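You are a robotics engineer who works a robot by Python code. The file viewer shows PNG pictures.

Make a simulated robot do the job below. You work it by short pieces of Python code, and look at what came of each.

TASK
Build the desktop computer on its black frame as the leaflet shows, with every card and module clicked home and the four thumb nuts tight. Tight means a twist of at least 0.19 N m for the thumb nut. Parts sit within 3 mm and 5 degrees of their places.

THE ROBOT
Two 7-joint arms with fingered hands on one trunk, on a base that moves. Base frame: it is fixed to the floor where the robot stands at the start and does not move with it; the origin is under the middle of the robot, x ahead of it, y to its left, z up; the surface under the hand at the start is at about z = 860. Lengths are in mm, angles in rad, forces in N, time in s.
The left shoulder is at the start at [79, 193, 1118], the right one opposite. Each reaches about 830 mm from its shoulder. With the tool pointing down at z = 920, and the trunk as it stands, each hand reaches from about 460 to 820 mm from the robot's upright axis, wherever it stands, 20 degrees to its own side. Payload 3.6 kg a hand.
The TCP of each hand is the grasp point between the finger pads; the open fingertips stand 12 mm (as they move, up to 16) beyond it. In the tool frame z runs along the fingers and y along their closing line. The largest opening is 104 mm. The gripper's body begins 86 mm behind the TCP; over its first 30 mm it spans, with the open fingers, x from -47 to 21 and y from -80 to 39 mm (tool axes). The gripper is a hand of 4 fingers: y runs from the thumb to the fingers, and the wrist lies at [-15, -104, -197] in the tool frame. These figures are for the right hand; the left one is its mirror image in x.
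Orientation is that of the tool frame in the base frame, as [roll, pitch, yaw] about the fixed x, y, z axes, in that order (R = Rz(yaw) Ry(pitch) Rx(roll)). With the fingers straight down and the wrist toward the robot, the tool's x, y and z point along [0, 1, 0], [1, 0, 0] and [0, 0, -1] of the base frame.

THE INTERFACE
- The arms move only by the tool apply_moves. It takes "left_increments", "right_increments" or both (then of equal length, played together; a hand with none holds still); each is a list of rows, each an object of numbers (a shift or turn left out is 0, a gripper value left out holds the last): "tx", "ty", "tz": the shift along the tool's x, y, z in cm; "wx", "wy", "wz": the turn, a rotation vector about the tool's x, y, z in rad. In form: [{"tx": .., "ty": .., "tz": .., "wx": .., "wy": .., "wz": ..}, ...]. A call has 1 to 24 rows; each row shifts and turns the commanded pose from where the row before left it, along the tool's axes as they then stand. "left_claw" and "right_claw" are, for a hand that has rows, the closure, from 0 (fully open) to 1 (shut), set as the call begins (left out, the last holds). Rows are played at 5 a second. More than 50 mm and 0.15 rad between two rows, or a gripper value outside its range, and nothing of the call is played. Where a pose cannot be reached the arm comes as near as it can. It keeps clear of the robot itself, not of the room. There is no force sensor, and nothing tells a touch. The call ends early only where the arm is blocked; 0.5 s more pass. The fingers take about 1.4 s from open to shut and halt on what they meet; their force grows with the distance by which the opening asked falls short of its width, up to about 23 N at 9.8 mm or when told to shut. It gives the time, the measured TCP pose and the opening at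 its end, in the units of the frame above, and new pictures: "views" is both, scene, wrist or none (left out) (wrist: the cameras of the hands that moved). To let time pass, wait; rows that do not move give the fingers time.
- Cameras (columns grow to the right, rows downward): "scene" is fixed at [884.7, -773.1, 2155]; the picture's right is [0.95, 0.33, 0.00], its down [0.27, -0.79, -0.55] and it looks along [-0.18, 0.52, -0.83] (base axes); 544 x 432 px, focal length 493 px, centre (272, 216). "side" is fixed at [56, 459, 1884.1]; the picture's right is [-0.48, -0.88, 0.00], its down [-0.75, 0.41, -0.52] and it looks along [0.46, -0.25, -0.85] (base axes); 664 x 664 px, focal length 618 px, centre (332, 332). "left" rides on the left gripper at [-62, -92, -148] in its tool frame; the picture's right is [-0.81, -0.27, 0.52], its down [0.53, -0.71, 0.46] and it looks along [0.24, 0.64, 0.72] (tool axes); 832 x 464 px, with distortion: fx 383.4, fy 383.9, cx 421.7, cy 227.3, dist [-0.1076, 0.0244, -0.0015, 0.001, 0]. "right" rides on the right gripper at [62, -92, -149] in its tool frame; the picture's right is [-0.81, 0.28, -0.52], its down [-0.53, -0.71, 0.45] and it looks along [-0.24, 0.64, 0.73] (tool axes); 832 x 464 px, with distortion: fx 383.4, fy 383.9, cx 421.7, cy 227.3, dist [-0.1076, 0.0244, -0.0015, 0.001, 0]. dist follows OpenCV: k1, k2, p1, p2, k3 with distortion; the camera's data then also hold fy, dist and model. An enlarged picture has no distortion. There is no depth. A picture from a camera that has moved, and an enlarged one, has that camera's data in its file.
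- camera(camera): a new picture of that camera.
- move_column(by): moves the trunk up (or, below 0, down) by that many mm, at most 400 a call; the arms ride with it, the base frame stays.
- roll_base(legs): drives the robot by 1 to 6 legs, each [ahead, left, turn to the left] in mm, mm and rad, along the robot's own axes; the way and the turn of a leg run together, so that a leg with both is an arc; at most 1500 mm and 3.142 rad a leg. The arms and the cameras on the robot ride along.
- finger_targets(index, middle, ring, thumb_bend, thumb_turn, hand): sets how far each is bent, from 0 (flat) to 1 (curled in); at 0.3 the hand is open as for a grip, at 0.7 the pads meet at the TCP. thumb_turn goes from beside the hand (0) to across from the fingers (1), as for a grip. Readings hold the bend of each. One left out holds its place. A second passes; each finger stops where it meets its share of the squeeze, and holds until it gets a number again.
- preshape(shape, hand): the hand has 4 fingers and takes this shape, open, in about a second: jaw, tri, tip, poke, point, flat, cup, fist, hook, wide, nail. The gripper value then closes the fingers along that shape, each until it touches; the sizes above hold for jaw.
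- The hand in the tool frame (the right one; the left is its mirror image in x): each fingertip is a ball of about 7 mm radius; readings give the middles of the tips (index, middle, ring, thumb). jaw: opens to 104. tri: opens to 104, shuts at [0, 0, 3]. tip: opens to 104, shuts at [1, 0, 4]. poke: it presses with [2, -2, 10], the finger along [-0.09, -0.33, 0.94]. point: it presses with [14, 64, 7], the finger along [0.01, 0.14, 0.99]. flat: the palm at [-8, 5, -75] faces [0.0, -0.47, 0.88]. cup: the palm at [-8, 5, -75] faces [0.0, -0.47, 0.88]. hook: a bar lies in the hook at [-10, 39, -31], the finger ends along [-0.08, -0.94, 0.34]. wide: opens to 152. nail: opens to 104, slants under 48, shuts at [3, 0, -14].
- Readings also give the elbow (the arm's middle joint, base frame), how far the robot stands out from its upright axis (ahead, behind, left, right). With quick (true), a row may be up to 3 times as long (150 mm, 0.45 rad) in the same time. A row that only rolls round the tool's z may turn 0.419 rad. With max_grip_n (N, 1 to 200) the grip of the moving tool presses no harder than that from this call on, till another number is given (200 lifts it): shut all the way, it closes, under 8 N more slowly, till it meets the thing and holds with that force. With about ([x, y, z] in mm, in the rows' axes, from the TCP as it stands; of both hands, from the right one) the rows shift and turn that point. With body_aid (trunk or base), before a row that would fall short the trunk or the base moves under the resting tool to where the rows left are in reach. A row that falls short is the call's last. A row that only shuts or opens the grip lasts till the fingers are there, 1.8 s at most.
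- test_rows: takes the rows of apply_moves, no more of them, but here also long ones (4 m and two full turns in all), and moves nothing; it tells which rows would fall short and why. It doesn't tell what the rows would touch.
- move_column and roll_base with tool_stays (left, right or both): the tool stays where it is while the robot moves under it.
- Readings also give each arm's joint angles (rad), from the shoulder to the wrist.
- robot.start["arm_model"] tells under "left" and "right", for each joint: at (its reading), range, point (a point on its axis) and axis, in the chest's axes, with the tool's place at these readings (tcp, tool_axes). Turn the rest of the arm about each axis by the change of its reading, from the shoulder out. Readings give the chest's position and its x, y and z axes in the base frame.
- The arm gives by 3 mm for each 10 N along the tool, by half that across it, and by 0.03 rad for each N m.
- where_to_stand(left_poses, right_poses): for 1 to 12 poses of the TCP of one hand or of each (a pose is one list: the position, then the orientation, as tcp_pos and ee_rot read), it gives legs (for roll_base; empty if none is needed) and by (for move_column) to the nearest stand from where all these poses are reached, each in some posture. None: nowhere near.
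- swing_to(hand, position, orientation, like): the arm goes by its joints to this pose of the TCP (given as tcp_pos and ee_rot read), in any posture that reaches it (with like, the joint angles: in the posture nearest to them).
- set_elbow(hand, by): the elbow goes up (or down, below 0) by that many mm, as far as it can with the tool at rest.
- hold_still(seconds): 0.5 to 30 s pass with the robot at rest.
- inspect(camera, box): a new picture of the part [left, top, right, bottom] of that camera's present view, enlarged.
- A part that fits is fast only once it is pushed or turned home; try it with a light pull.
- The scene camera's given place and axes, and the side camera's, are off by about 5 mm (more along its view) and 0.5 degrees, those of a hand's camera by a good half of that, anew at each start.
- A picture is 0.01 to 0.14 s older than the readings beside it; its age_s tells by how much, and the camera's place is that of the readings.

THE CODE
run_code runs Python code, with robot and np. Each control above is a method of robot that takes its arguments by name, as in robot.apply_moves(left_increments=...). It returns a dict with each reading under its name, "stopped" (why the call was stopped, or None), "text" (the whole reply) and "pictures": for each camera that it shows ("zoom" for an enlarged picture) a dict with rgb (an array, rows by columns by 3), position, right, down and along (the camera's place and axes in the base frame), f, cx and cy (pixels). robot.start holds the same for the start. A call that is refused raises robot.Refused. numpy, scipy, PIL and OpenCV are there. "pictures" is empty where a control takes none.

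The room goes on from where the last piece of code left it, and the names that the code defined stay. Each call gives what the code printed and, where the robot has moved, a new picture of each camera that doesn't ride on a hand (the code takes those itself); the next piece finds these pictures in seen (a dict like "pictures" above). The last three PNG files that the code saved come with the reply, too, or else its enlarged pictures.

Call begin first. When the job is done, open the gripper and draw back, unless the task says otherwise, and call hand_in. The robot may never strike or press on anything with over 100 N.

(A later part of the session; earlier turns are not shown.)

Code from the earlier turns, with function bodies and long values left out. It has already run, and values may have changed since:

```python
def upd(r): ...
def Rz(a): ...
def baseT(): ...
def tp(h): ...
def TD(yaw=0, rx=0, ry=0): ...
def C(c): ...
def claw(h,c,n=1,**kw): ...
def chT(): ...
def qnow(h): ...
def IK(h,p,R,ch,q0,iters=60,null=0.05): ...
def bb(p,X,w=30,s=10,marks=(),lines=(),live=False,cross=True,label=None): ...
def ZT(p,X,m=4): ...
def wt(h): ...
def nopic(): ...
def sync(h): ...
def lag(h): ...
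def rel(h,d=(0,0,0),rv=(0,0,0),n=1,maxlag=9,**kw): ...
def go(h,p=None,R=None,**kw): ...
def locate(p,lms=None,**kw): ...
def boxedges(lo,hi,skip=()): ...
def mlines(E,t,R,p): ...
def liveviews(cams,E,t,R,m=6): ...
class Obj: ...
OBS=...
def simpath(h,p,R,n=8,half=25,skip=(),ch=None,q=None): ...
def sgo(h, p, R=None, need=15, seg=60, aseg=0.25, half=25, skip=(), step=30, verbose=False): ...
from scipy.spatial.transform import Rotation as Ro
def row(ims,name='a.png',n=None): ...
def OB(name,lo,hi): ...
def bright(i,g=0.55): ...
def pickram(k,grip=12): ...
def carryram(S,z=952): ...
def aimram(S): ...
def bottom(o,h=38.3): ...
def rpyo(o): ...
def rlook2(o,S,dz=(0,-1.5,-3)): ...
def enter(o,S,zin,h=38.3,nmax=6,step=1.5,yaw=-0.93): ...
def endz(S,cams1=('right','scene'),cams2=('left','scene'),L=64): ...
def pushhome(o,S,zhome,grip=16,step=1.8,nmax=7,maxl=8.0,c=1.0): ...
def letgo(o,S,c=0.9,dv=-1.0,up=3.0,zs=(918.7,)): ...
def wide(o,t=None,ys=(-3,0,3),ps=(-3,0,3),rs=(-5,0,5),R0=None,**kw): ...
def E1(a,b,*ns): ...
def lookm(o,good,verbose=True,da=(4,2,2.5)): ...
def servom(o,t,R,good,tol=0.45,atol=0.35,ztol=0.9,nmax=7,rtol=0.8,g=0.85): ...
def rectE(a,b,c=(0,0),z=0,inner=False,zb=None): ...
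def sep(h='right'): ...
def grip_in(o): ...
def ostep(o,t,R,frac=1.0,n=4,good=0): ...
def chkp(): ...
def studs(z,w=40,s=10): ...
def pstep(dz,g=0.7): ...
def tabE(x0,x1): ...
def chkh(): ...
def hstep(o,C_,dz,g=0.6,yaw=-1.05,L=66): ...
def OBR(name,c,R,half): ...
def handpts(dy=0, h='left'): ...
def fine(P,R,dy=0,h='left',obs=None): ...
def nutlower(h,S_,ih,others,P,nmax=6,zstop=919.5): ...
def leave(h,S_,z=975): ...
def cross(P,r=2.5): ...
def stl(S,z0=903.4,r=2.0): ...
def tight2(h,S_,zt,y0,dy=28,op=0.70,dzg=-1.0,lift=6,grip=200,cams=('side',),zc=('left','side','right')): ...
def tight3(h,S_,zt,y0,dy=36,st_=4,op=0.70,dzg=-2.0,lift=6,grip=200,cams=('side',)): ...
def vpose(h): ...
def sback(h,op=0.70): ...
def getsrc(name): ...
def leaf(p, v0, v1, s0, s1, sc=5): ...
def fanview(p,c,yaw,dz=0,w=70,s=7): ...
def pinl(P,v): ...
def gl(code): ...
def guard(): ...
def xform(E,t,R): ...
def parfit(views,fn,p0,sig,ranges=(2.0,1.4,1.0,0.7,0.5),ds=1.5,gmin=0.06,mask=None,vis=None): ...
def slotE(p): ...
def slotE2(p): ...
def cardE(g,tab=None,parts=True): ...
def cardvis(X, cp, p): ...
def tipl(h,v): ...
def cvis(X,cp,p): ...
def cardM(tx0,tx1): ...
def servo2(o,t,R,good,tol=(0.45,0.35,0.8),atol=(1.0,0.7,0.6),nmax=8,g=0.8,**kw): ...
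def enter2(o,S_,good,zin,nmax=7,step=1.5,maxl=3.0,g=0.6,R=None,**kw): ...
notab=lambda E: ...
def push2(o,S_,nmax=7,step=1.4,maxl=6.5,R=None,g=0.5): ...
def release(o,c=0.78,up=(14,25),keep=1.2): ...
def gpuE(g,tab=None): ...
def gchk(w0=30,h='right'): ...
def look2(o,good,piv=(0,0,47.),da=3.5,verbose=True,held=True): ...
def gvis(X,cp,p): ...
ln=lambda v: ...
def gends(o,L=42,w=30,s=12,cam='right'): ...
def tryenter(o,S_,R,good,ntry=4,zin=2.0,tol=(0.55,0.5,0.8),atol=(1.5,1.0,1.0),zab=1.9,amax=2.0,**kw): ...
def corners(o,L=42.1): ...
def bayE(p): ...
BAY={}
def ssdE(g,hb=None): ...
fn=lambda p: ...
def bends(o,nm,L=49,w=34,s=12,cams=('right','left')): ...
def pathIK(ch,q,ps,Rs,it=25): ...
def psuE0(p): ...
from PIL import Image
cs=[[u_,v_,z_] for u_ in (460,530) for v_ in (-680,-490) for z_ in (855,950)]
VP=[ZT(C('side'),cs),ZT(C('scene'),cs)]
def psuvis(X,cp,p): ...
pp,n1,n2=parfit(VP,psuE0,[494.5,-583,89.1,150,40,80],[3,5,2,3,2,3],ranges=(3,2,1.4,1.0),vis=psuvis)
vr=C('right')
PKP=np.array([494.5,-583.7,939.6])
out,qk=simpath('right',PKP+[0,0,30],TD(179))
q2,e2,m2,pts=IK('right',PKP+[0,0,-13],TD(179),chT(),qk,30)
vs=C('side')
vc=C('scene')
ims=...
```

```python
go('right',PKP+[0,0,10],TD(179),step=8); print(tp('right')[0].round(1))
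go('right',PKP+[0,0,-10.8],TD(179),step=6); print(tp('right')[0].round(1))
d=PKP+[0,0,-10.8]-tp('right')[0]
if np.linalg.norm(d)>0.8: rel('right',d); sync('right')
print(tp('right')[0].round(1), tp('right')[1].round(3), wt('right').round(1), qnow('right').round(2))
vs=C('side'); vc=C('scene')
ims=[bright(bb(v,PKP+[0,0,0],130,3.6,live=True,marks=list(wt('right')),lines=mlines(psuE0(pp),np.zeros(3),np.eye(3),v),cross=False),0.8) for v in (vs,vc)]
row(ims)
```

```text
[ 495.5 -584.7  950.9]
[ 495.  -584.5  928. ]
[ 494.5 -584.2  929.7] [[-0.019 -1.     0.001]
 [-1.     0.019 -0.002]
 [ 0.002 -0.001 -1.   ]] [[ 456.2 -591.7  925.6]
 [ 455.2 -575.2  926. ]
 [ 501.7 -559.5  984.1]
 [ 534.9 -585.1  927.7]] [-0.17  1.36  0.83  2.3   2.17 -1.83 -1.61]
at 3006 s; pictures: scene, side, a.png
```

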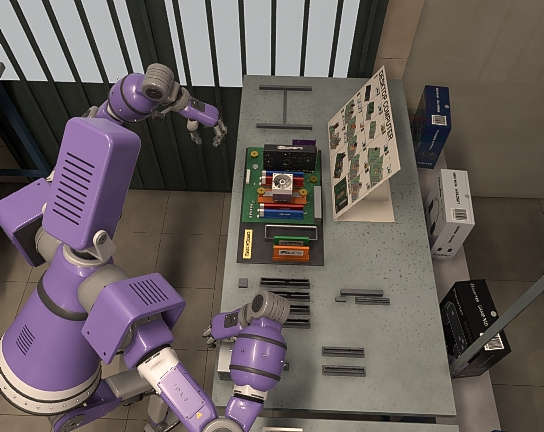

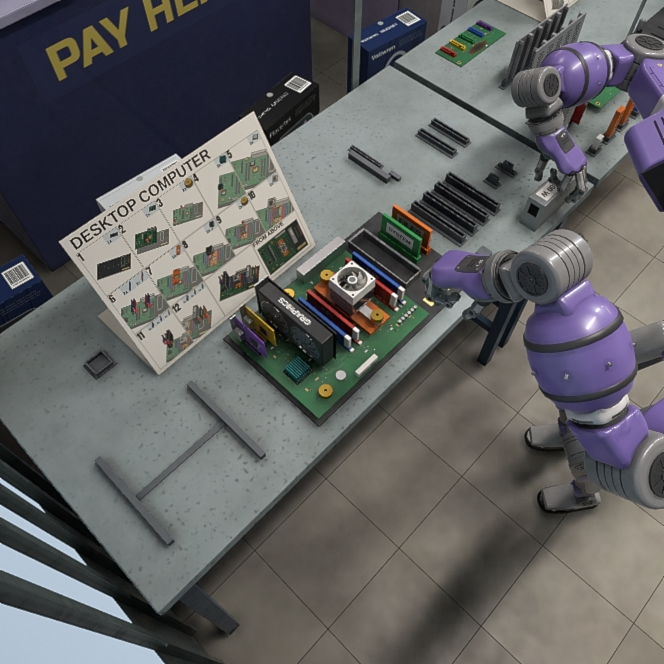

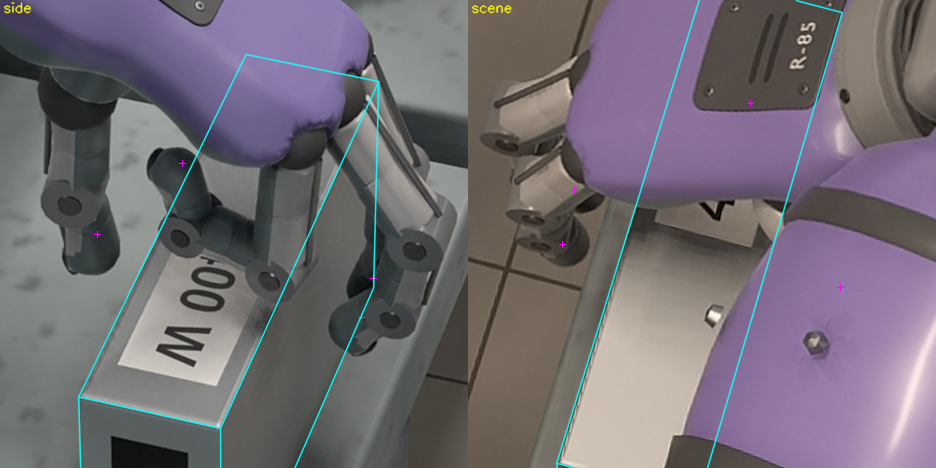

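```python
claw('right',0.54,n=3,max_grip_n=18); print(sep('right'))
r=claw('right',1.0,n=5,max_grip_n=18); print(r['right_width'], r['right_bend'], wt('right').round(1), lag('right').round(1))
# label and socket geometry in the PSU frame (x toward the label end), origin bottom centre
def psuE(g):
    L_,W_,H_,a0,a1,lw,sw,s0,s1=g
    E=boxedges((-L_/2,-W_/2,0),(L_/2,W_/2,H_))
    c=[(a0,-lw,H_),(a1,-lw,H_),(a1,lw,H_),(a0,lw,H_)]; E+=[E1(c[i],c[(i+1)%4],(0,0,1)) for i in range(4)]
    c=[(L_/2,-sw,s0),(L_/2,sw,s0),(L_/2,sw,s1),(L_/2,-sw,s1)]; E+=[E1(c[i],c[(i+1)%4],(1,0,0)) for i in range(4)]
    return E
fnP=lambda p: xform(psuE([*pp[3:6],*p]),np.array([pp[0],pp[1],859.]),Rz(pp[2]))
gl,n1,n2=parfit(VP[:1],fnP,[4,64,15,11,38,68],[4,4,2,2,4,4],ranges=(4,3,2,1.4,1.0),vis=psuvis); print(gl.round(1),n1,n2)
GP=[*pp[3:6],*gl]
ops=Obj('right',psuE(GP),[pp[0],pp[1],859.],Rz(pp[2]),('side','scene')) if False else None
ims=[bright(bb(VP[0],np.array([494,-560,905.]),150,3.2,lines=mlines(fnP(gl),np.zeros(3),np.eye(3),VP[0]),cross=False),0.8)]
vs=C('side'); ims.append(bright(bb(vs,np.array([494,-560,905.]),150,3.2,live=True,marks=list(wt('right')),lines=mlines(fnP(gl),np.zeros(3),np.eye(3),vs),cross=False),0.8))
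row(ims)
```

```text
63.2
33.5 [0.56, 0.56, 1.0, 0.57, 1.0] [[ 468.1 -592.6  926. ]
 [ 467.9 -574.8  924.9]
 [ 499.9 -559.2  993. ]
 [ 518.7 -584.6  926.2]] [-1.3  0.3 -0.2]
[-0.3 59.7 14.  10.8 39.  68.6] 625 714
at 3010 s; pictures: scene, side, a.png
```

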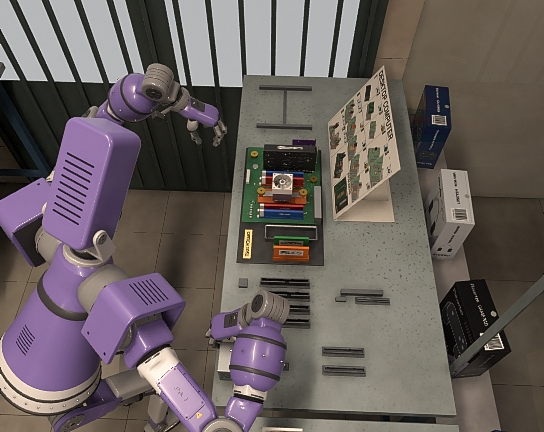

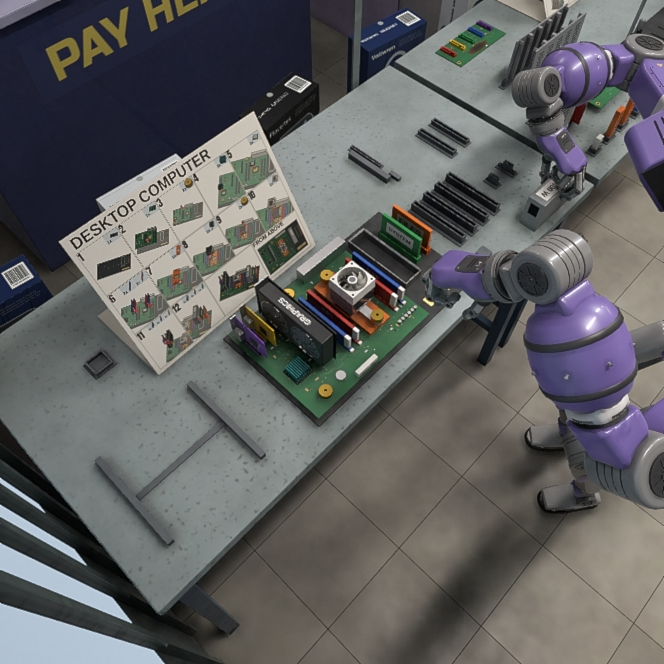

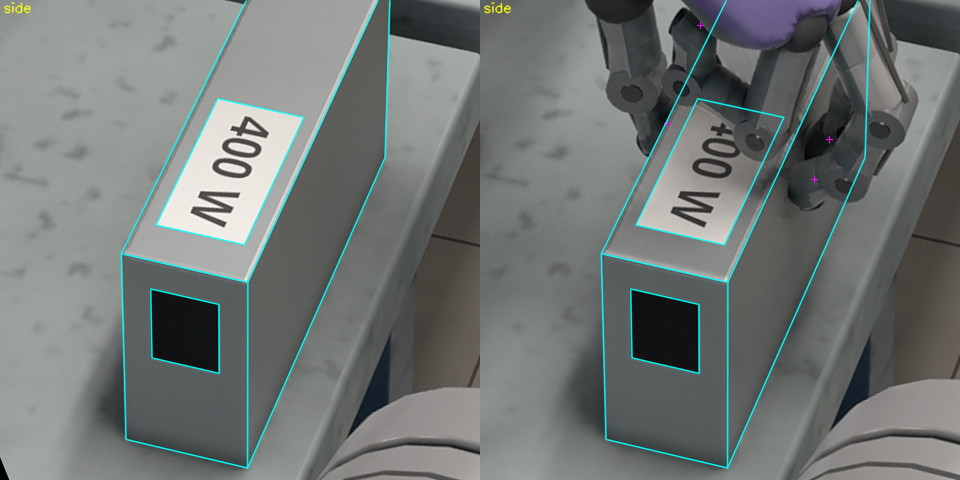

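```python
EP=psuE(GP)
class ObjK(Obj):
    kin=True
    def hand(s): return tp(s.h) if s.kin else locate(C(s.h))['tcp']
ops=ObjK('right',EP,[pp[0],pp[1],859.],Rz(pp[2]),('side',),prior=(2,2,2,30,30,30),ranges=(3,2,1.4,1.0))
look2(ops,0,held=False); ops.grab(); print(grip_in(ops))
for i in range(2):
    rel('right',(0,0,5),n=2); look2(ops,0); print(grip_in(ops))
for i in range(2):
    r=upd(robot.hold_still(seconds=2)); look2(ops,0); print(grip_in(ops), r['right_width'])
row([bright(bb(ops.V[0],ops.t+[0,10,45],190,2.8,lines=mlines(ops.E,ops.t,ops.R,ops.V[0]),cross=False),0.8)])
```

```text
t [ 494.38 -583.69  858.74] rpy [ 0.19 -0.11 88.87] 510  slip [-0.1  0.  -0.3] lag [-1.3  0.3 -0.2]
[ -9.3  26.3  67.2   8.5  26.9  66.1  -0.3 -24.1  67.5]
t [ 496.19 -583.5   860.48] rpy [ 0.15  0.38 88.77] 500  slip [ 0.8 -0.6  0.5] lag [-0.3  1.1 -4. ]
[ -9.2  27.1  66.6   8.6  27.7  65.6  -0.2 -23.3  67. ]
t [ 494.55 -583.05  867.74] rpy [ 0.03  0.2  88.77] 502  slip [ 0.   0.8 -2. ] lag [-1.9  0.8  0.3]
[ -9.8  26.9  68.7   8.   27.6  67.7  -0.8 -23.4  69. ]
t [ 495.2  -584.17  867.65] rpy [ 0.07  0.14 88.85] 519  slip [ 0.3 -1.   0. ] lag [-1.6  0.7  0.2]
[ -8.7  27.3  68.7   9.1  27.9  67.6   0.3 -23.1  69. ] 32.5
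t [ 494.92 -584.23  867.23] rpy [ 0.43  0.17 90.13] 492  slip [-0.3 -0.1 -0.4] lag [-1.6  0.7  0.2]
[ -7.6  26.4  68.5   9.7  27.8  67.9   1.6 -22.   70.1] 32.1
at 3016 s; pictures: scene, side, a.png
```

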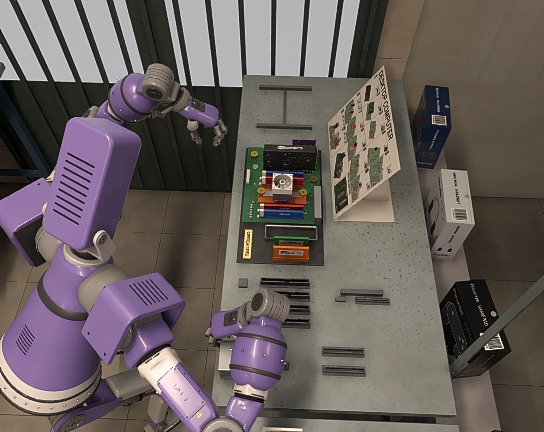

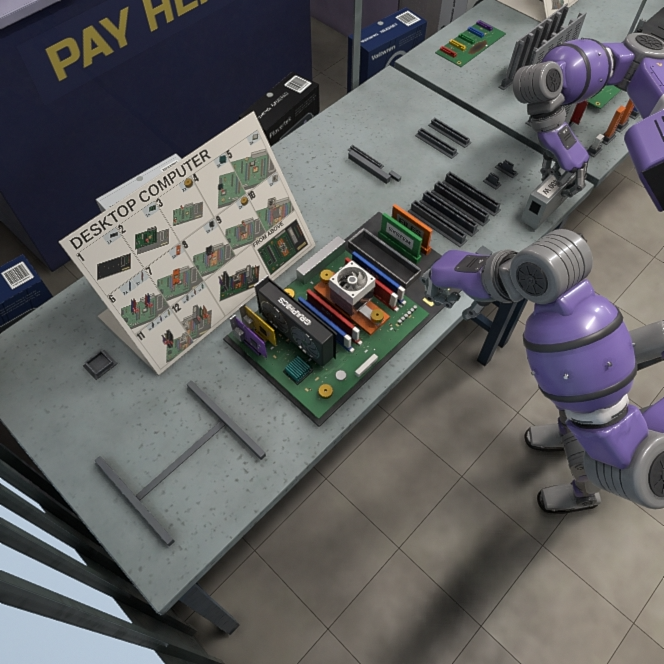

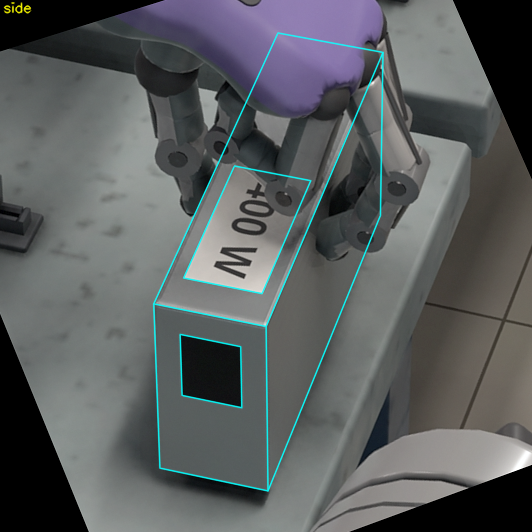

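```python
for i in range(4):
    r=upd(robot.hold_still(seconds=2)); look2(ops,0); print(grip_in(ops), r['right_width'], r['right_bend'])
nopic()
```

```text
t [ 495.12 -584.59  866.92] rpy [ 0.23  0.08 89.77] 503  slip [ 0.2 -0.4 -0.3] lag [-1.6  0.7  0.2]
[ -7.3  26.4  68.9  10.   27.8  68.3   2.2 -22.   70.4] 32.5 [0.56, 0.56, 1.0, 0.57, 1.0]
t [ 495.24 -585.35  866.78] rpy [ 0.22  0.15 88.5 ] 509  slip [ 0.1 -0.8 -0.1] lag [-1.6  0.7  0.2]
[ -7.8  27.3  68.9  10.   28.2  68.4   0.2 -22.3  70.1] 32.5 [0.56, 0.56, 1.0, 0.57, 1.0]
t [ 495.53 -585.1   866.17] rpy [-0.01 -0.39 89.33] 511  slip [ 0.3  0.2 -0.6] lag [-1.6  0.7  0.2]
[ -7.   27.4  69.7  10.9  28.   69.1   2.1 -21.6  70.9] 32.0 [0.56, 0.57, 1.0, 0.57, 1.0]
t [ 495.62 -585.13  865.97] rpy [ 0.05 -0.56 89.06] 522  slip [ 0.1 -0.  -0.2] lag [-1.6  0.7  0.2]
[ -6.9  27.6  69.9  11.   28.3  69.2   2.5 -21.4  71.1] 32.0 [0.56, 0.57, 1.0, 0.57, 1.0]
at 3024 s; pictures: scene, side
```

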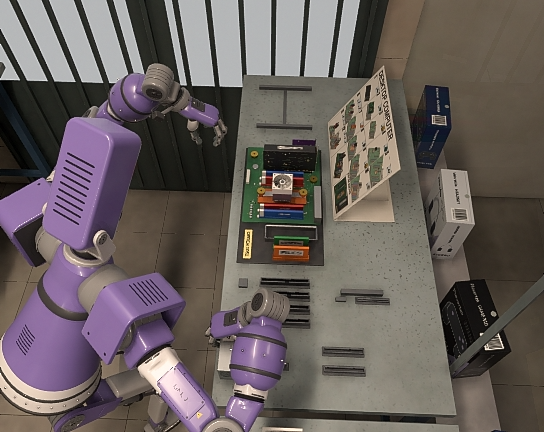

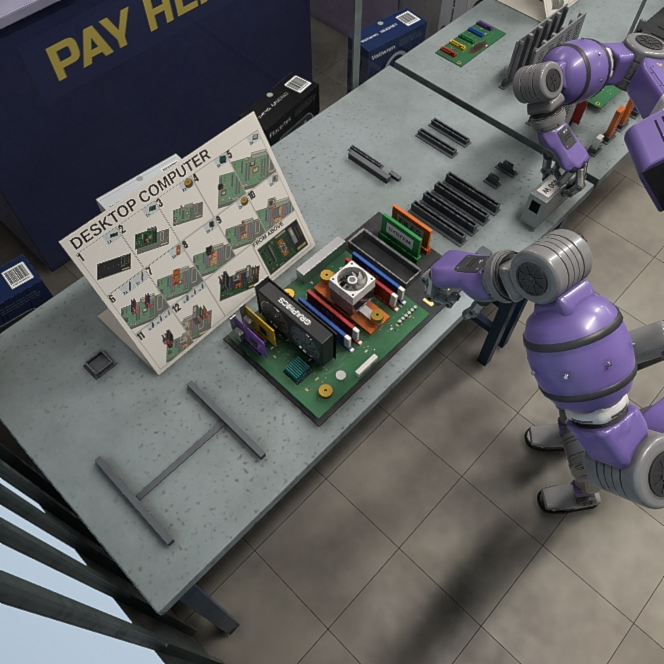

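```python
rel('right',(0,0,-(ops.t[2]-859)-0.3),n=4); look2(ops,0)
if ops.t[2]>859.6:
    rel('right',(0,0,-(ops.t[2]-859)-0.5),n=2); look2(ops,0)
claw('right',0.50,n=4); sync('right'); look2(ops,0,held=False)
yaw=rpyo(ops)[2]
tgt=np.array([ops.t[0],ops.t[1],939.6-16.0])
go('right',tgt,TD(yaw+90),step=5)
d=tgt-tp('right')[0]
if np.linalg.norm(d)>0.8: rel('right',d); sync('right')
r=claw('right',1.0,n=6,max_grip_n=13); look2(ops,0,held=False); ops.grab(); print(grip_in(ops), r['right_width'])
rel('right',(0,0,8),n=3); look2(ops,0); print(grip_in(ops))
for i in range(4):
    r=upd(robot.hold_still(seconds=2)); look2(ops,0); print(grip_in(ops), r['right_width'], r['right_bend'])
nopic()
```

```text
t [ 494.57 -584.23  858.84] rpy [ 0.17 -1.08 89.05] 490  slip [-0.5  0.4 -0.3] lag [-2.1  1.2  0.7]
t [ 494.21 -583.78  858.24] rpy [ 0.21 -0.16 89.17] 476  slip [-0.4  0.5 -0.6] lag [0. 0. 0.]
t [ 495.08 -583.88  858.19] rpy [ 0.2  -0.17 89.5 ] 457  slip [ 0.9 -0.1 -0.1] lag [-0.6  0.5 -1.3]
[ -8.9  26.1  61.5  10.2  26.7  60.3  -0.6 -24.2  62.4] 34.6
t [ 494.96 -582.26  868.41] rpy [ 0.35  0.96 89.46] 390  slip [ 0.7  1.9 -0.9] lag [-1.4  0.2  1.8]
[-11.9  26.9  62.1   5.4  26.8  61.3  -3.7 -23.4  63.3]
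t [ 495.74 -584.12  868.57] rpy [ 0.28  0.54 89.12] 480  slip [ 0.6 -1.8  0.5] lag [-1.2  0.2  1.5]
[ -9.9  27.4  61.8   7.5  27.4  60.9  -1.3 -22.9  63.2] 33.8 [0.56, 0.56, 1.0, 0.57, 1.0]
t [ 496.03 -584.77  867.8 ] rpy [ 0.28  0.52 88.81] 488  slip [ 0.3 -0.6 -0.8] lag [-1.2  0.1  1.5]
[ -9.5  27.8  62.6   7.9  27.7  61.6  -0.6 -22.6  64. ] 33.8 [0.56, 0.56, 1.0, 0.57, 1.0]
t [ 496.21 -584.77  866.84] rpy [ 0.34  0.19 90.45] 465  slip [ 0.2 -0.  -1. ] lag [-1.2  0.1  1.5]
[ -8.3  28.2  63.6   9.4  27.7  62.6   1.1 -22.   64.7] 34.0 [0.56, 0.56, 1.0, 0.57, 1.0]
t [ 496.37 -585.46  866.35] rpy [ 0.42  0.03 89.32] 481  slip [ 0.2 -0.7 -0.5] lag [-1.2  0.1  1.5]
[ -8.   28.3  64.    9.7  28.2  63.1   1.  -22.9  65. ] 34.1 [0.56, 0.56, 1.0, 0.57, 1.0]
at 3039 s; pictures: scene, side
```

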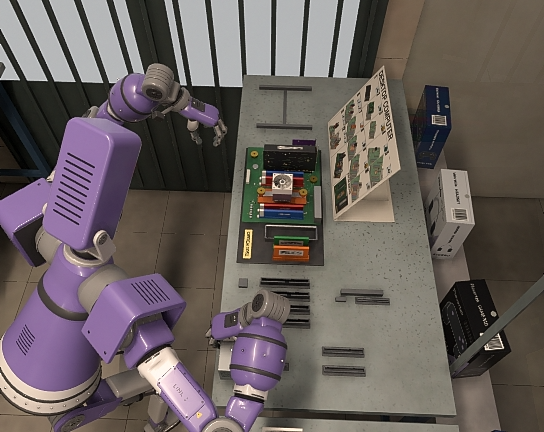

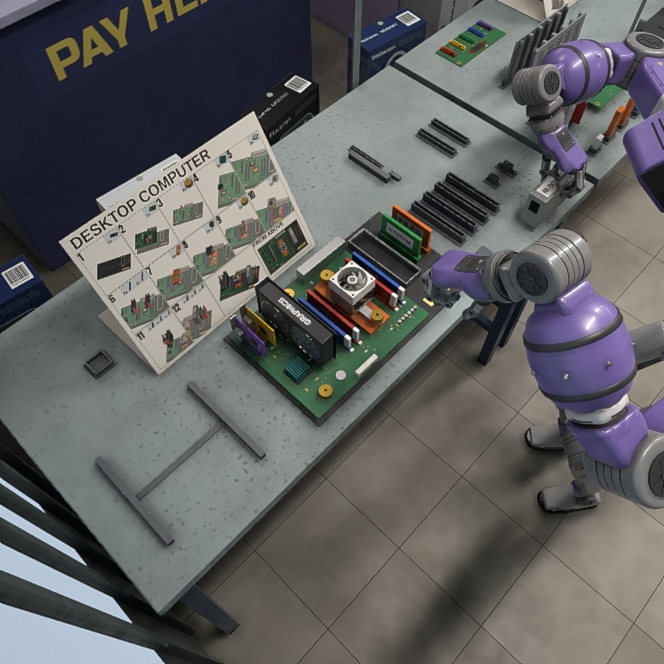

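```python
def setdown():
    rel('right',(0,0,-(ops.t[2]-858.5)-0.3),n=4); look2(ops,0,verbose=False)
    if ops.t[2]>859.2:
        rel('right',(0,0,-(ops.t[2]-858.5)-0.5),n=2); look2(ops,0,verbose=False)
    claw('right',0.50,n=4); sync('right'); look2(ops,0,held=False)
def topose(dz=16.0,dx=0.0):
    yaw=rpyo(ops)[2]; tgt=np.array([ops.t[0],ops.t[1],939.6-dz])+ops.R[:,0]*dx
    go('right',tgt,TD(yaw+90),step=5); d=tgt-tp('right')[0]
    if np.linalg.norm(d)>0.8: rel('right',d); sync('right')
def creeptest(n=4,dt=2):
    look2(ops,0,held=False); ops.grab(); print('  g',grip_in(ops))
    rel('right',(0,0,8),n=3); look2(ops,0,verbose=False)
    for i in range(n+1):
        if i: r=upd(robot.hold_still(seconds=dt)); look2(ops,0,verbose=False)
        print(ops.t.round(1),rpyo(ops).round(2),grip_in(ops),ops.inl)
setdown(); topose()
r=claw('right',0.70,n=6,max_grip_n=200); print(r['right_width'])
creeptest()
nopic()
```

```text
t [ 495.7  -584.39  856.89] rpy [ 0.22 -0.28 89.28] 464  slip [-0.1  0.1  0.4] lag [0. 0. 0.]
36.4
t [ 496.33 -584.42  857.22] rpy [ 0.78 -0.23 89.38] 460  slip [ 0.6 -0.   0.3] lag [-0.2  0.1  0.1]
  g [ -9.8  26.9  60.4   8.8  26.7  60.4   0.6 -22.6  61.4]
[ 499.4 -583.9  864.2] [-0.07  0.19 88.93] [-10.5  27.   62.7   6.9  26.6  62.8  -1.8 -23.5  63.5] 460
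[ 499.  -581.7  861.3] [ 0.05  0.13 88.65] [-13.4  25.6  65.4   4.2  26.9  66.4  -4.6 -23.8  66.8] 506
[ 499.3 -582.3  860.3] [ 0.09 -0.07 88.71] [-12.5  25.9  66.5   5.   27.2  67.5  -3.8 -23.5  67.9] 513
[ 499.5 -582.9  859.5] [ 0.12 -0.1  88.72] [-11.9  26.2  67.2   5.7  27.5  68.2  -3.1 -23.2  68.6] 517
[ 499.7 -583.4  859. ] [ 0.13 -0.13 88.73] [-11.3  26.4  67.8   6.2  27.7  68.8  -2.6 -23.   69.2] 513
at 3054 s; pictures: scene, side
```

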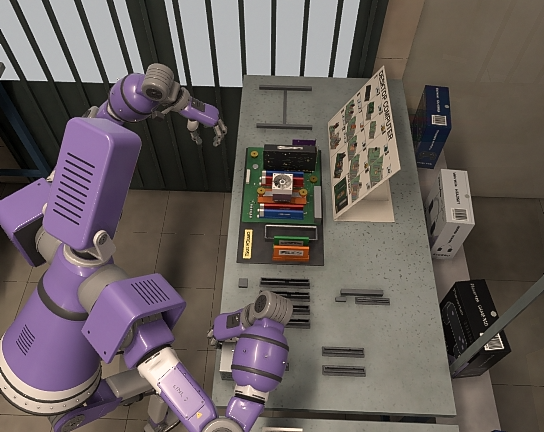

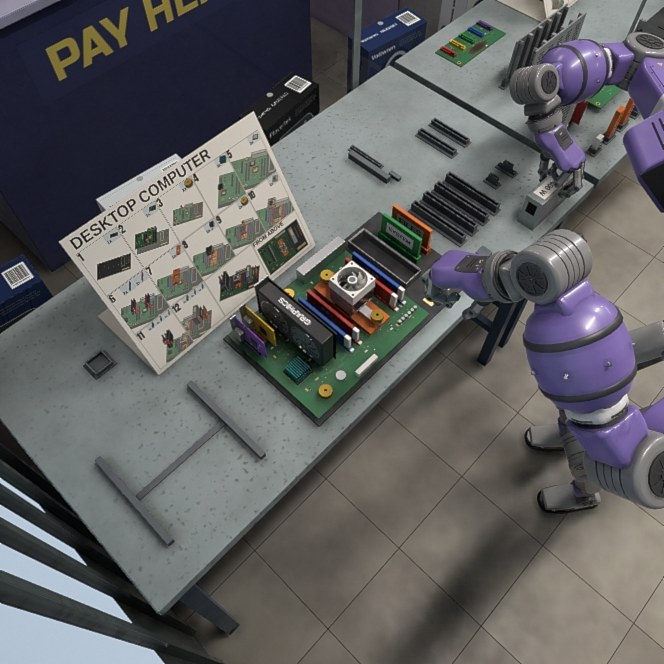

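```python
ops.cams=('side','scene'); ops.prior=(4,4,4,30,30,30)
for i in range(3): look2(ops,0,held=False)
print(grip_in(ops))
row([bright(bb(v,ops.t+[0,0,45],190,2.6,lines=mlines(ops.E,ops.t,ops.R,v),cross=False),0.8) for v in ops.V])
```

```text
t [ 499.8  -583.36  858.73] rpy [ 0.17 -0.22 88.88] 659  slip [ 0.1  0.  -0.2] lag [ 2.1 -0.7  1.4]
t [ 499.8  -583.36  858.73] rpy [ 0.17 -0.22 88.88] 661  slip [-0.  0.  0.] lag [ 2.1 -0.7  1.4]
t [ 499.8  -583.37  858.73] rpy [ 0.17 -0.21 88.88] 660  slip [-0. -0. -0.] lag [ 2.1 -0.7  1.4]
[-11.2  26.6  68.    6.4  27.8  69.   -2.6 -22.9  69.4]
at 3054 s; pictures: a.png
```

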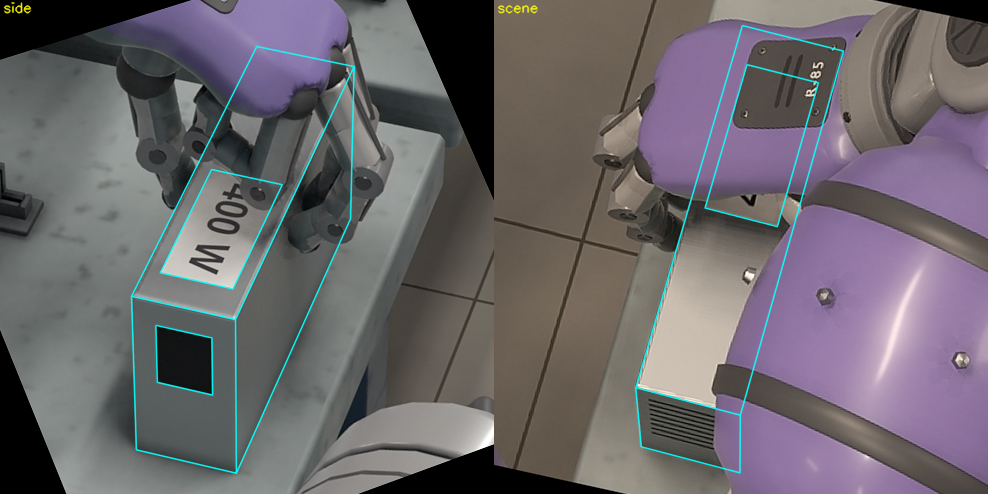

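```python
claw('right',0.50,n=4); sync('right'); look2(ops,0,held=False)
topose(17.0)
r=claw('right',1.0,n=6,max_grip_n=19); print(r['right_width'])
creeptest(n=5,dt=3)
nopic()
```

```text
t [ 499.78 -583.35  858.89] rpy [ 0.23 -0.18 88.93] 636  slip [-0.   0.   0.2] lag [0. 0. 0.]
34.7
t [ 499.85 -583.49  858.79] rpy [ 0.2  -0.13 88.9 ] 632  slip [ 0.1 -0.1 -0.1] lag [-0.1 -0.3 -0.2]
  g [ -7.7  25.5  59.4   8.4  25.9  58.7   0.2 -23.4  60.8]
[ 500.  -582.7  863.5] [-0.23 -0.66 88.05] [ -9.2  25.2  61.3   6.9  25.9  60.5  -0.6 -23.6  62.4] 584
[ 499.7 -582.5  863.7] [ 0.03 -0.69 88.96] [ -8.7  25.2  61.    7.4  25.6  60.1  -0.9 -23.6  62.1] 607
[ 499.2 -582.9  863.5] [ 0.44 -0.6  88.8 ] [ -8.5  25.1  61.    7.6  25.6  60.1  -0.6 -23.7  62.5] 595
[ 499.2 -582.8  863.5] [ 0.44 -0.65 88.81] [ -8.5  25.1  61.    7.6  25.5  60.1  -0.6 -23.8  62.5] 596
[ 499.2 -582.8  863.5] [ 0.43 -0.65 88.81] [ -8.5  25.1  61.    7.6  25.5  60.1  -0.6 -23.8  62.5] 597
[ 499.2 -582.8  863.5] [ 0.44 -0.66 88.81] [ -8.5  25.1  61.    7.6  25.5  60.2  -0.6 -23.8  62.5] 601
at 3075 s; pictures: scene, side
```

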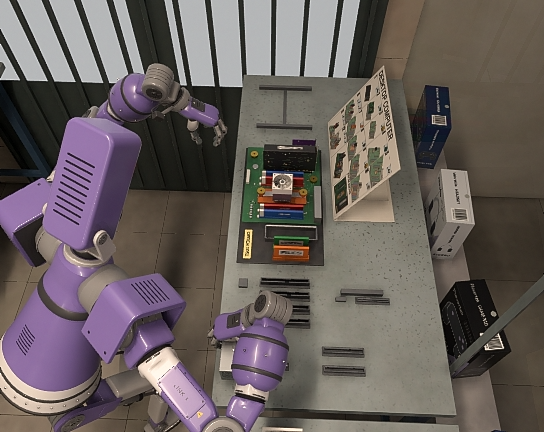

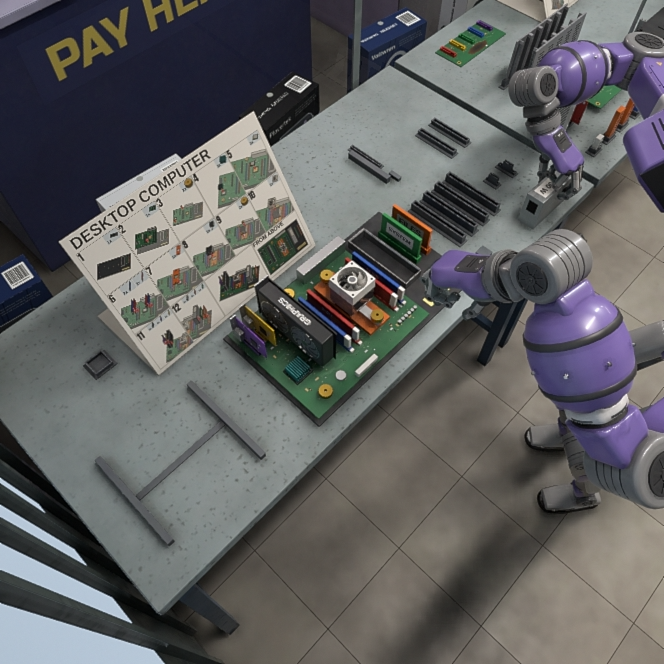

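```python
print(tp('left')[0].round(0), Ro.from_matrix(tp('left')[1]@TD(0).T).as_rotvec(degrees=True).round(1), qnow('left').round(2))
for P_,y_ in (((470,-200,1030),0),((470,-190,1030),-20),((490,-170,1030),-30),((470,-230,1010),-10)):
    out,q_=simpath('left',np.array(P_,float),TD(y_)); print(P_,y_,[(round(o[0]),o[1],round(o[3]),round(o[4],2)) for o in out[-1:]],q_.round(2))
q_=qnow('right'); ch=chT()
for P_,y_ in (((500,-583,990),179),((530,-540,1000),160),((570,-470,1020),130),((620,-380,1035),100),((650,-290,1035),89),((656,-222,1035),89),((656,-222,935),89)):
    out,q_=simpath('right',np.array(P_,float),TD(y_),q=q_,skip=('parts',)); print(P_,y_,min(round(o[0]) for o in out),max(round(o[3]) for o in out),min(round(o[4],2) for o in out),q_.round(2))
nopic()
```

```text
[ 413.  -73. 1124.] [-0.   0.1  2.3] [ 2.06  0.64 -0.79  1.69  1.43 -1.69  0.22]
(470, -200, 1030) 0 [(103, 'hsink', 0, np.float64(0.53))] [ 2.    0.5  -1.08  1.95  1.26 -1.48  0.59]
(470, -190, 1030) -20 [(106, 'hsink', 0, np.float64(0.58))] [ 1.95  0.5  -1.01  1.82  1.46 -1.43  0.12]
(490, -170, 1030) -30 [(92, 'hsink', 0, np.float64(0.56))] [ 1.95  0.44 -0.99  1.62  1.56 -1.45 -0.19]
(470, -230, 1010) -10 [(98, 'board', 0, np.float64(0.53))] [ 1.95  0.47 -1.09  1.98  1.28 -1.43  0.47]
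(500, -583, 990) 179 84 0 0.1 [-0.22  1.44  1.07  2.25  2.37 -1.91 -1.53]
(530, -540, 1000) 160 125 0 0.12 [-0.24  1.52  1.08  2.13  2.34 -1.72 -1.34]
(570, -470, 1020) 130 125 0 0.32 [-0.22  1.63  1.06  2.03  2.26 -1.42 -0.93]
(620, -380, 1035) 100 102 0 0.49 [-0.24  1.86  1.02  1.93  2.07 -1.09 -0.4 ]
(650, -290, 1035) 89 97 0 0.42 [-0.36  2.15  1.03  1.72  2.02 -0.92 -0.18]
(656, -222, 1035) 89 87 0 0.22 [-0.51  2.35  1.14  1.51  2.03 -0.91 -0.18]
(656, -222, 935) 89 6 0 0.23 [-0.68  2.32  1.1   1.57  1.89 -0.71 -0.14]
at 3075 s; pictures: none, as the robot has not moved
```

```python
print(sgo('left',[470,-190,1040],TD(-20)))
def carry(P,yaw,step=12,astep=0.05):
    go('right',np.array(P,float),TD(yaw),step=step,astep=astep)
    print(tp('right')[0].round(0), sep('right'), qnow('right').round(2))
carry((502,-583,966),179,step=6)
look2(ops,0); print(grip_in(ops))
carry((540,-540,968),155)
ops.cams=('side','scene'); look2(ops,0); print(grip_in(ops))
vl=locate(C('left')); Image.fromarray(vl['rgb']).save('b.png')
row([bright(bb(v,ops.t+[0,0,45],190,2.4,lines=mlines(ops.E,ops.t,ops.R,v),cross=False),0.8) for v in ops.V])
```

```text
(113, 'hsink', 27)
[ 502. -585.  968.] 49.7 [-0.14  1.41  0.93  2.26  2.29 -1.9  -1.56]
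t [ 501.09 -584.65  903.51] rpy [ 0.17  0.58 88.12] 583  slip [ 1.1 -0.6  0.1] lag [0. 0. 0.]
[ -9.6  26.   60.7   6.6  26.6  60.3  -1.1 -23.5  62.1]
[ 541. -538.  967.] 50.2 [-0.13  1.46  0.88  2.12  2.25 -1.66 -1.34]
t [ 539.64 -537.08  903.64] rpy [ 0.17  0.11 66.31] 751  slip [-1.  -0.2  1. ] lag [0. 0. 0.]
[ -9.3  25.8  58.9   8.5  25.1  59.4   0.1 -24.8  60.8]
at 3082 s; pictures: scene, side, b.png, a.png
```

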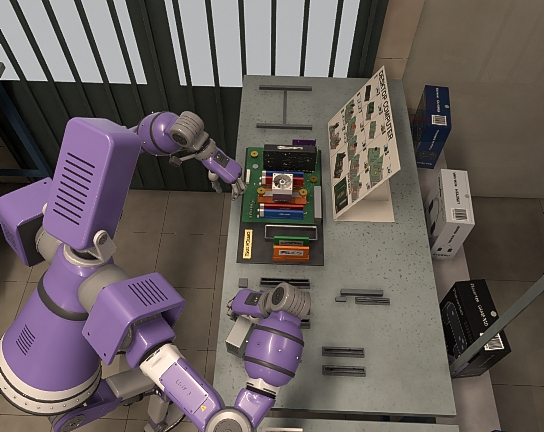

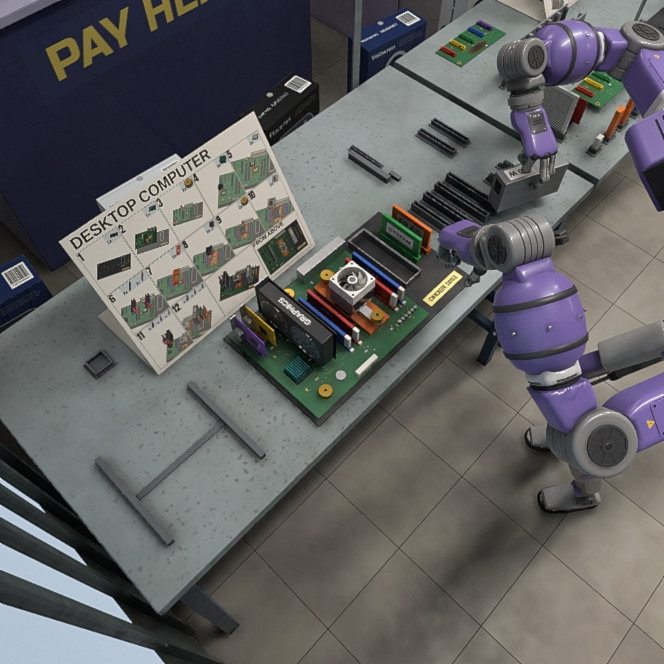

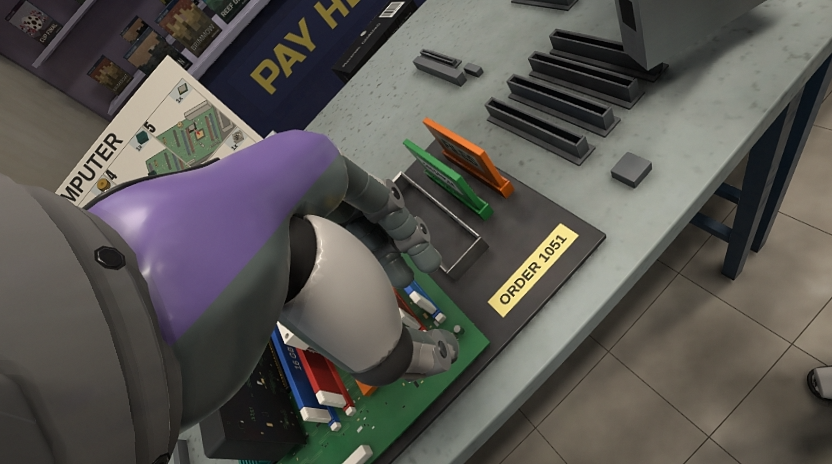

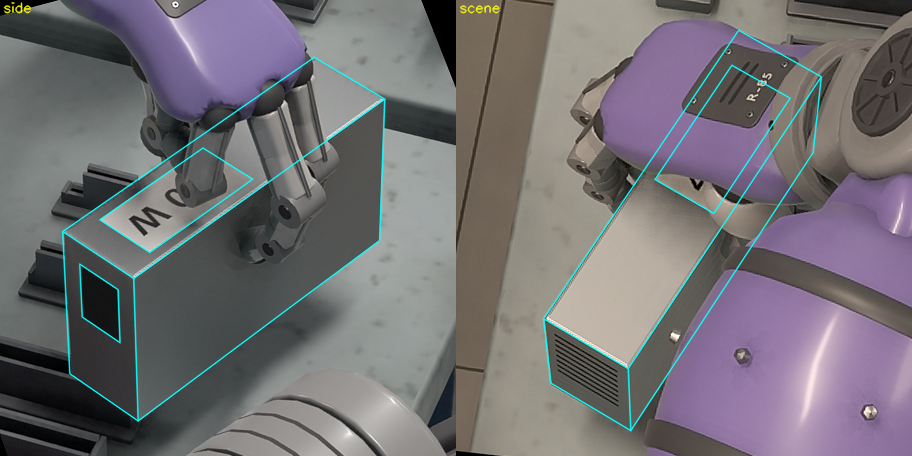

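```python
print(sgo('left',[470,-170,1050],TD(-3)))
carry((595,-470,970),120)
carry((645,-400,975),89)
look2(ops,0); print(grip_in(ops))
carry((650,-385,1024),89,step=10)
look2(ops,0); print(grip_in(ops))
vl=locate(C('left')); vr=locate(C('right'))
Image.fromarray(np.vstack([vl['rgb'],vr['rgb']])).resize((700,780)).save('b.png')
row([bright(bb(v,ops.t+[0,0,45],190,2.4,lines=mlines(ops.E,ops.t,ops.R,v),cross=False),0.8) for v in ops.V])
```

```text
(101, 'hsink', 27)
[ 594. -469.  970.] 50.0 [-0.13  1.57  0.83  2.02  2.14 -1.28 -0.89]
[ 646. -400.  976.] 49.7 [-0.14  1.76  0.77  2.    1.89 -0.94 -0.26]
t [ 645.45 -396.44  910.6 ] rpy [ 0.74  0.04 -1.68] 576  slip [-1.   1.6 -1.8] lag [0. 0. 0.]
[ -8.   24.1  61.5   8.6  24.2  61.1   0.5 -25.6  62. ]
[ 651. -385. 1024.] 49.7 [-0.09  1.86  0.82  1.92  1.99 -1.01 -0.25]
t [ 648.25 -381.91  958.99] rpy [ 0.32 -0.   -1.77] 606  slip [-2.  -0.1  0.5] lag [0. 0. 0.]
[ -5.8  24.3  61.   10.8  24.4  60.5   2.6 -25.4  61.6]
at 3091 s; pictures: scene, side, b.png, a.png
```

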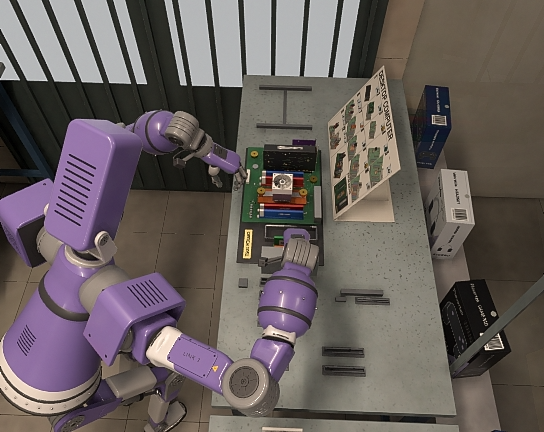

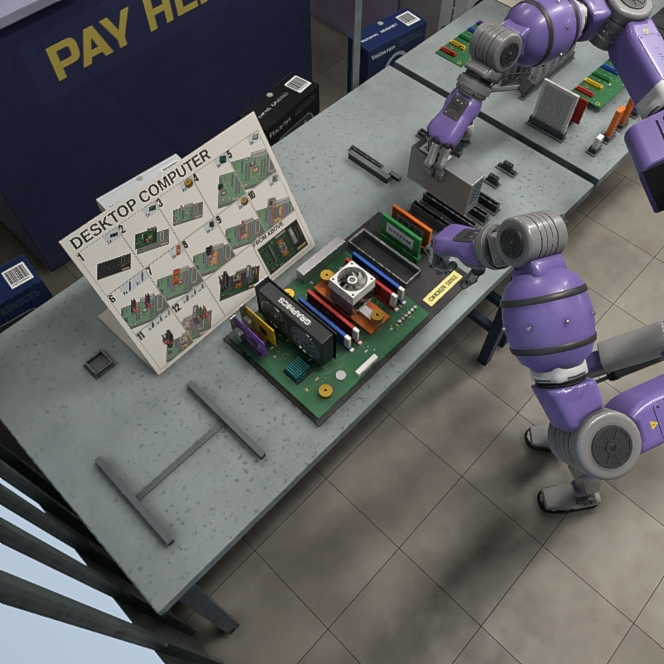

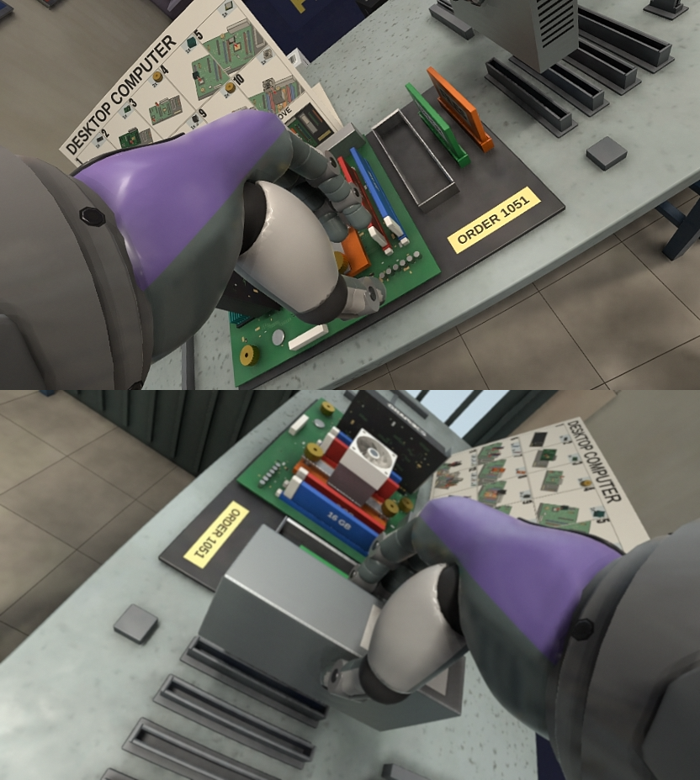

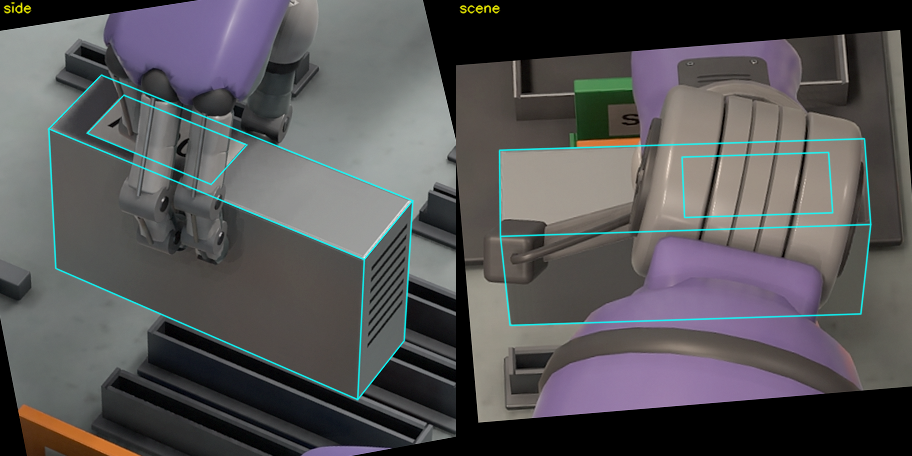

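```python
b0=BAY['psu']
def bayE2(p):
    u,v,z,L,Wd,yaw,zb,tw=p
    E=boxedges((-L/2,-Wd/2,zb-z),(L/2,Wd/2,0))
    c=[(-L/2+tw,-Wd/2+tw,0),(L/2-tw,-Wd/2+tw,0),(L/2-tw,Wd/2-tw,0),(-L/2+tw,Wd/2-tw,0)]
    E+=[E1(c[i],c[(i+1)%4],(0,0,1)) for i in range(4)]
    return xform(E,np.array([u,v,z]),Rz(yaw))
VB=liveviews(('left','side'),bayE(b0),np.zeros(3),np.eye(3),m=10)
pb,n1,n2=parfit(VB,bayE2,[*b0,3.0],[1.5,1.5,1,1,1,0.5,0.5,0.5],ranges=(1.4,1.0,0.7,0.5)); print(pb.round(2),n1,n2)
for v in VB:
    p1,n1,n2=parfit([v],bayE2,pb,[1.5,1.5,.01,.01,.01,0.5,0.01,0.01],ranges=(1.0,0.7,0.5)); print(v['cam'] if 'cam' in v else '',p1.round(2),n1,n2)
row([bright(bb(v,b0[:3],170,3.0,lines=mlines(bayE2(pb),np.zeros(3),np.eye(3),v),cross=False),0.7) for v in VB],'b.png')
carry((658.5,-300,1024),89.5)
carry((658.5,-225,1022),89.7)
ops.cams=('side','left','right'); ops.prior=(2,2,2,30,30,30)
look2(ops,0); print(grip_in(ops))
row([bright(bb(v,ops.t+[0,0,30],190,1.9,lines=mlines(ops.E,ops.t,ops.R,v),cross=False),0.8) for v in ops.V])
```

```text
[ 656.58 -222.44  889.29  157.21   47.74   -0.86  867.38    3.26] 840 854
left [ 656.43 -222.42  889.29  157.21   47.74   -0.86  867.38    3.26] 485 496
side [ 656.66 -222.46  889.29  157.21   47.74   -0.86  867.38    3.26] 354 357
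[ 658. -300. 1023.] 49.7 [-0.27  2.16  0.88  1.71  2.12 -0.86 -0.27]
[ 656. -226. 1022.] 49.9 [-0.39  2.38  0.94  1.52  2.18 -0.81 -0.27]
t [ 656.02 -222.04  956.97] rpy [ 0.33 -0.69 -1.34] 983  slip [ 2.5  0.5 -0. ] lag [0. 0. 0.]
[ -7.8  23.7  61.1   8.8  24.   60.4   0.5 -26.1  62. ]
at 3096 s; pictures: scene, side, b.png, a.png
```

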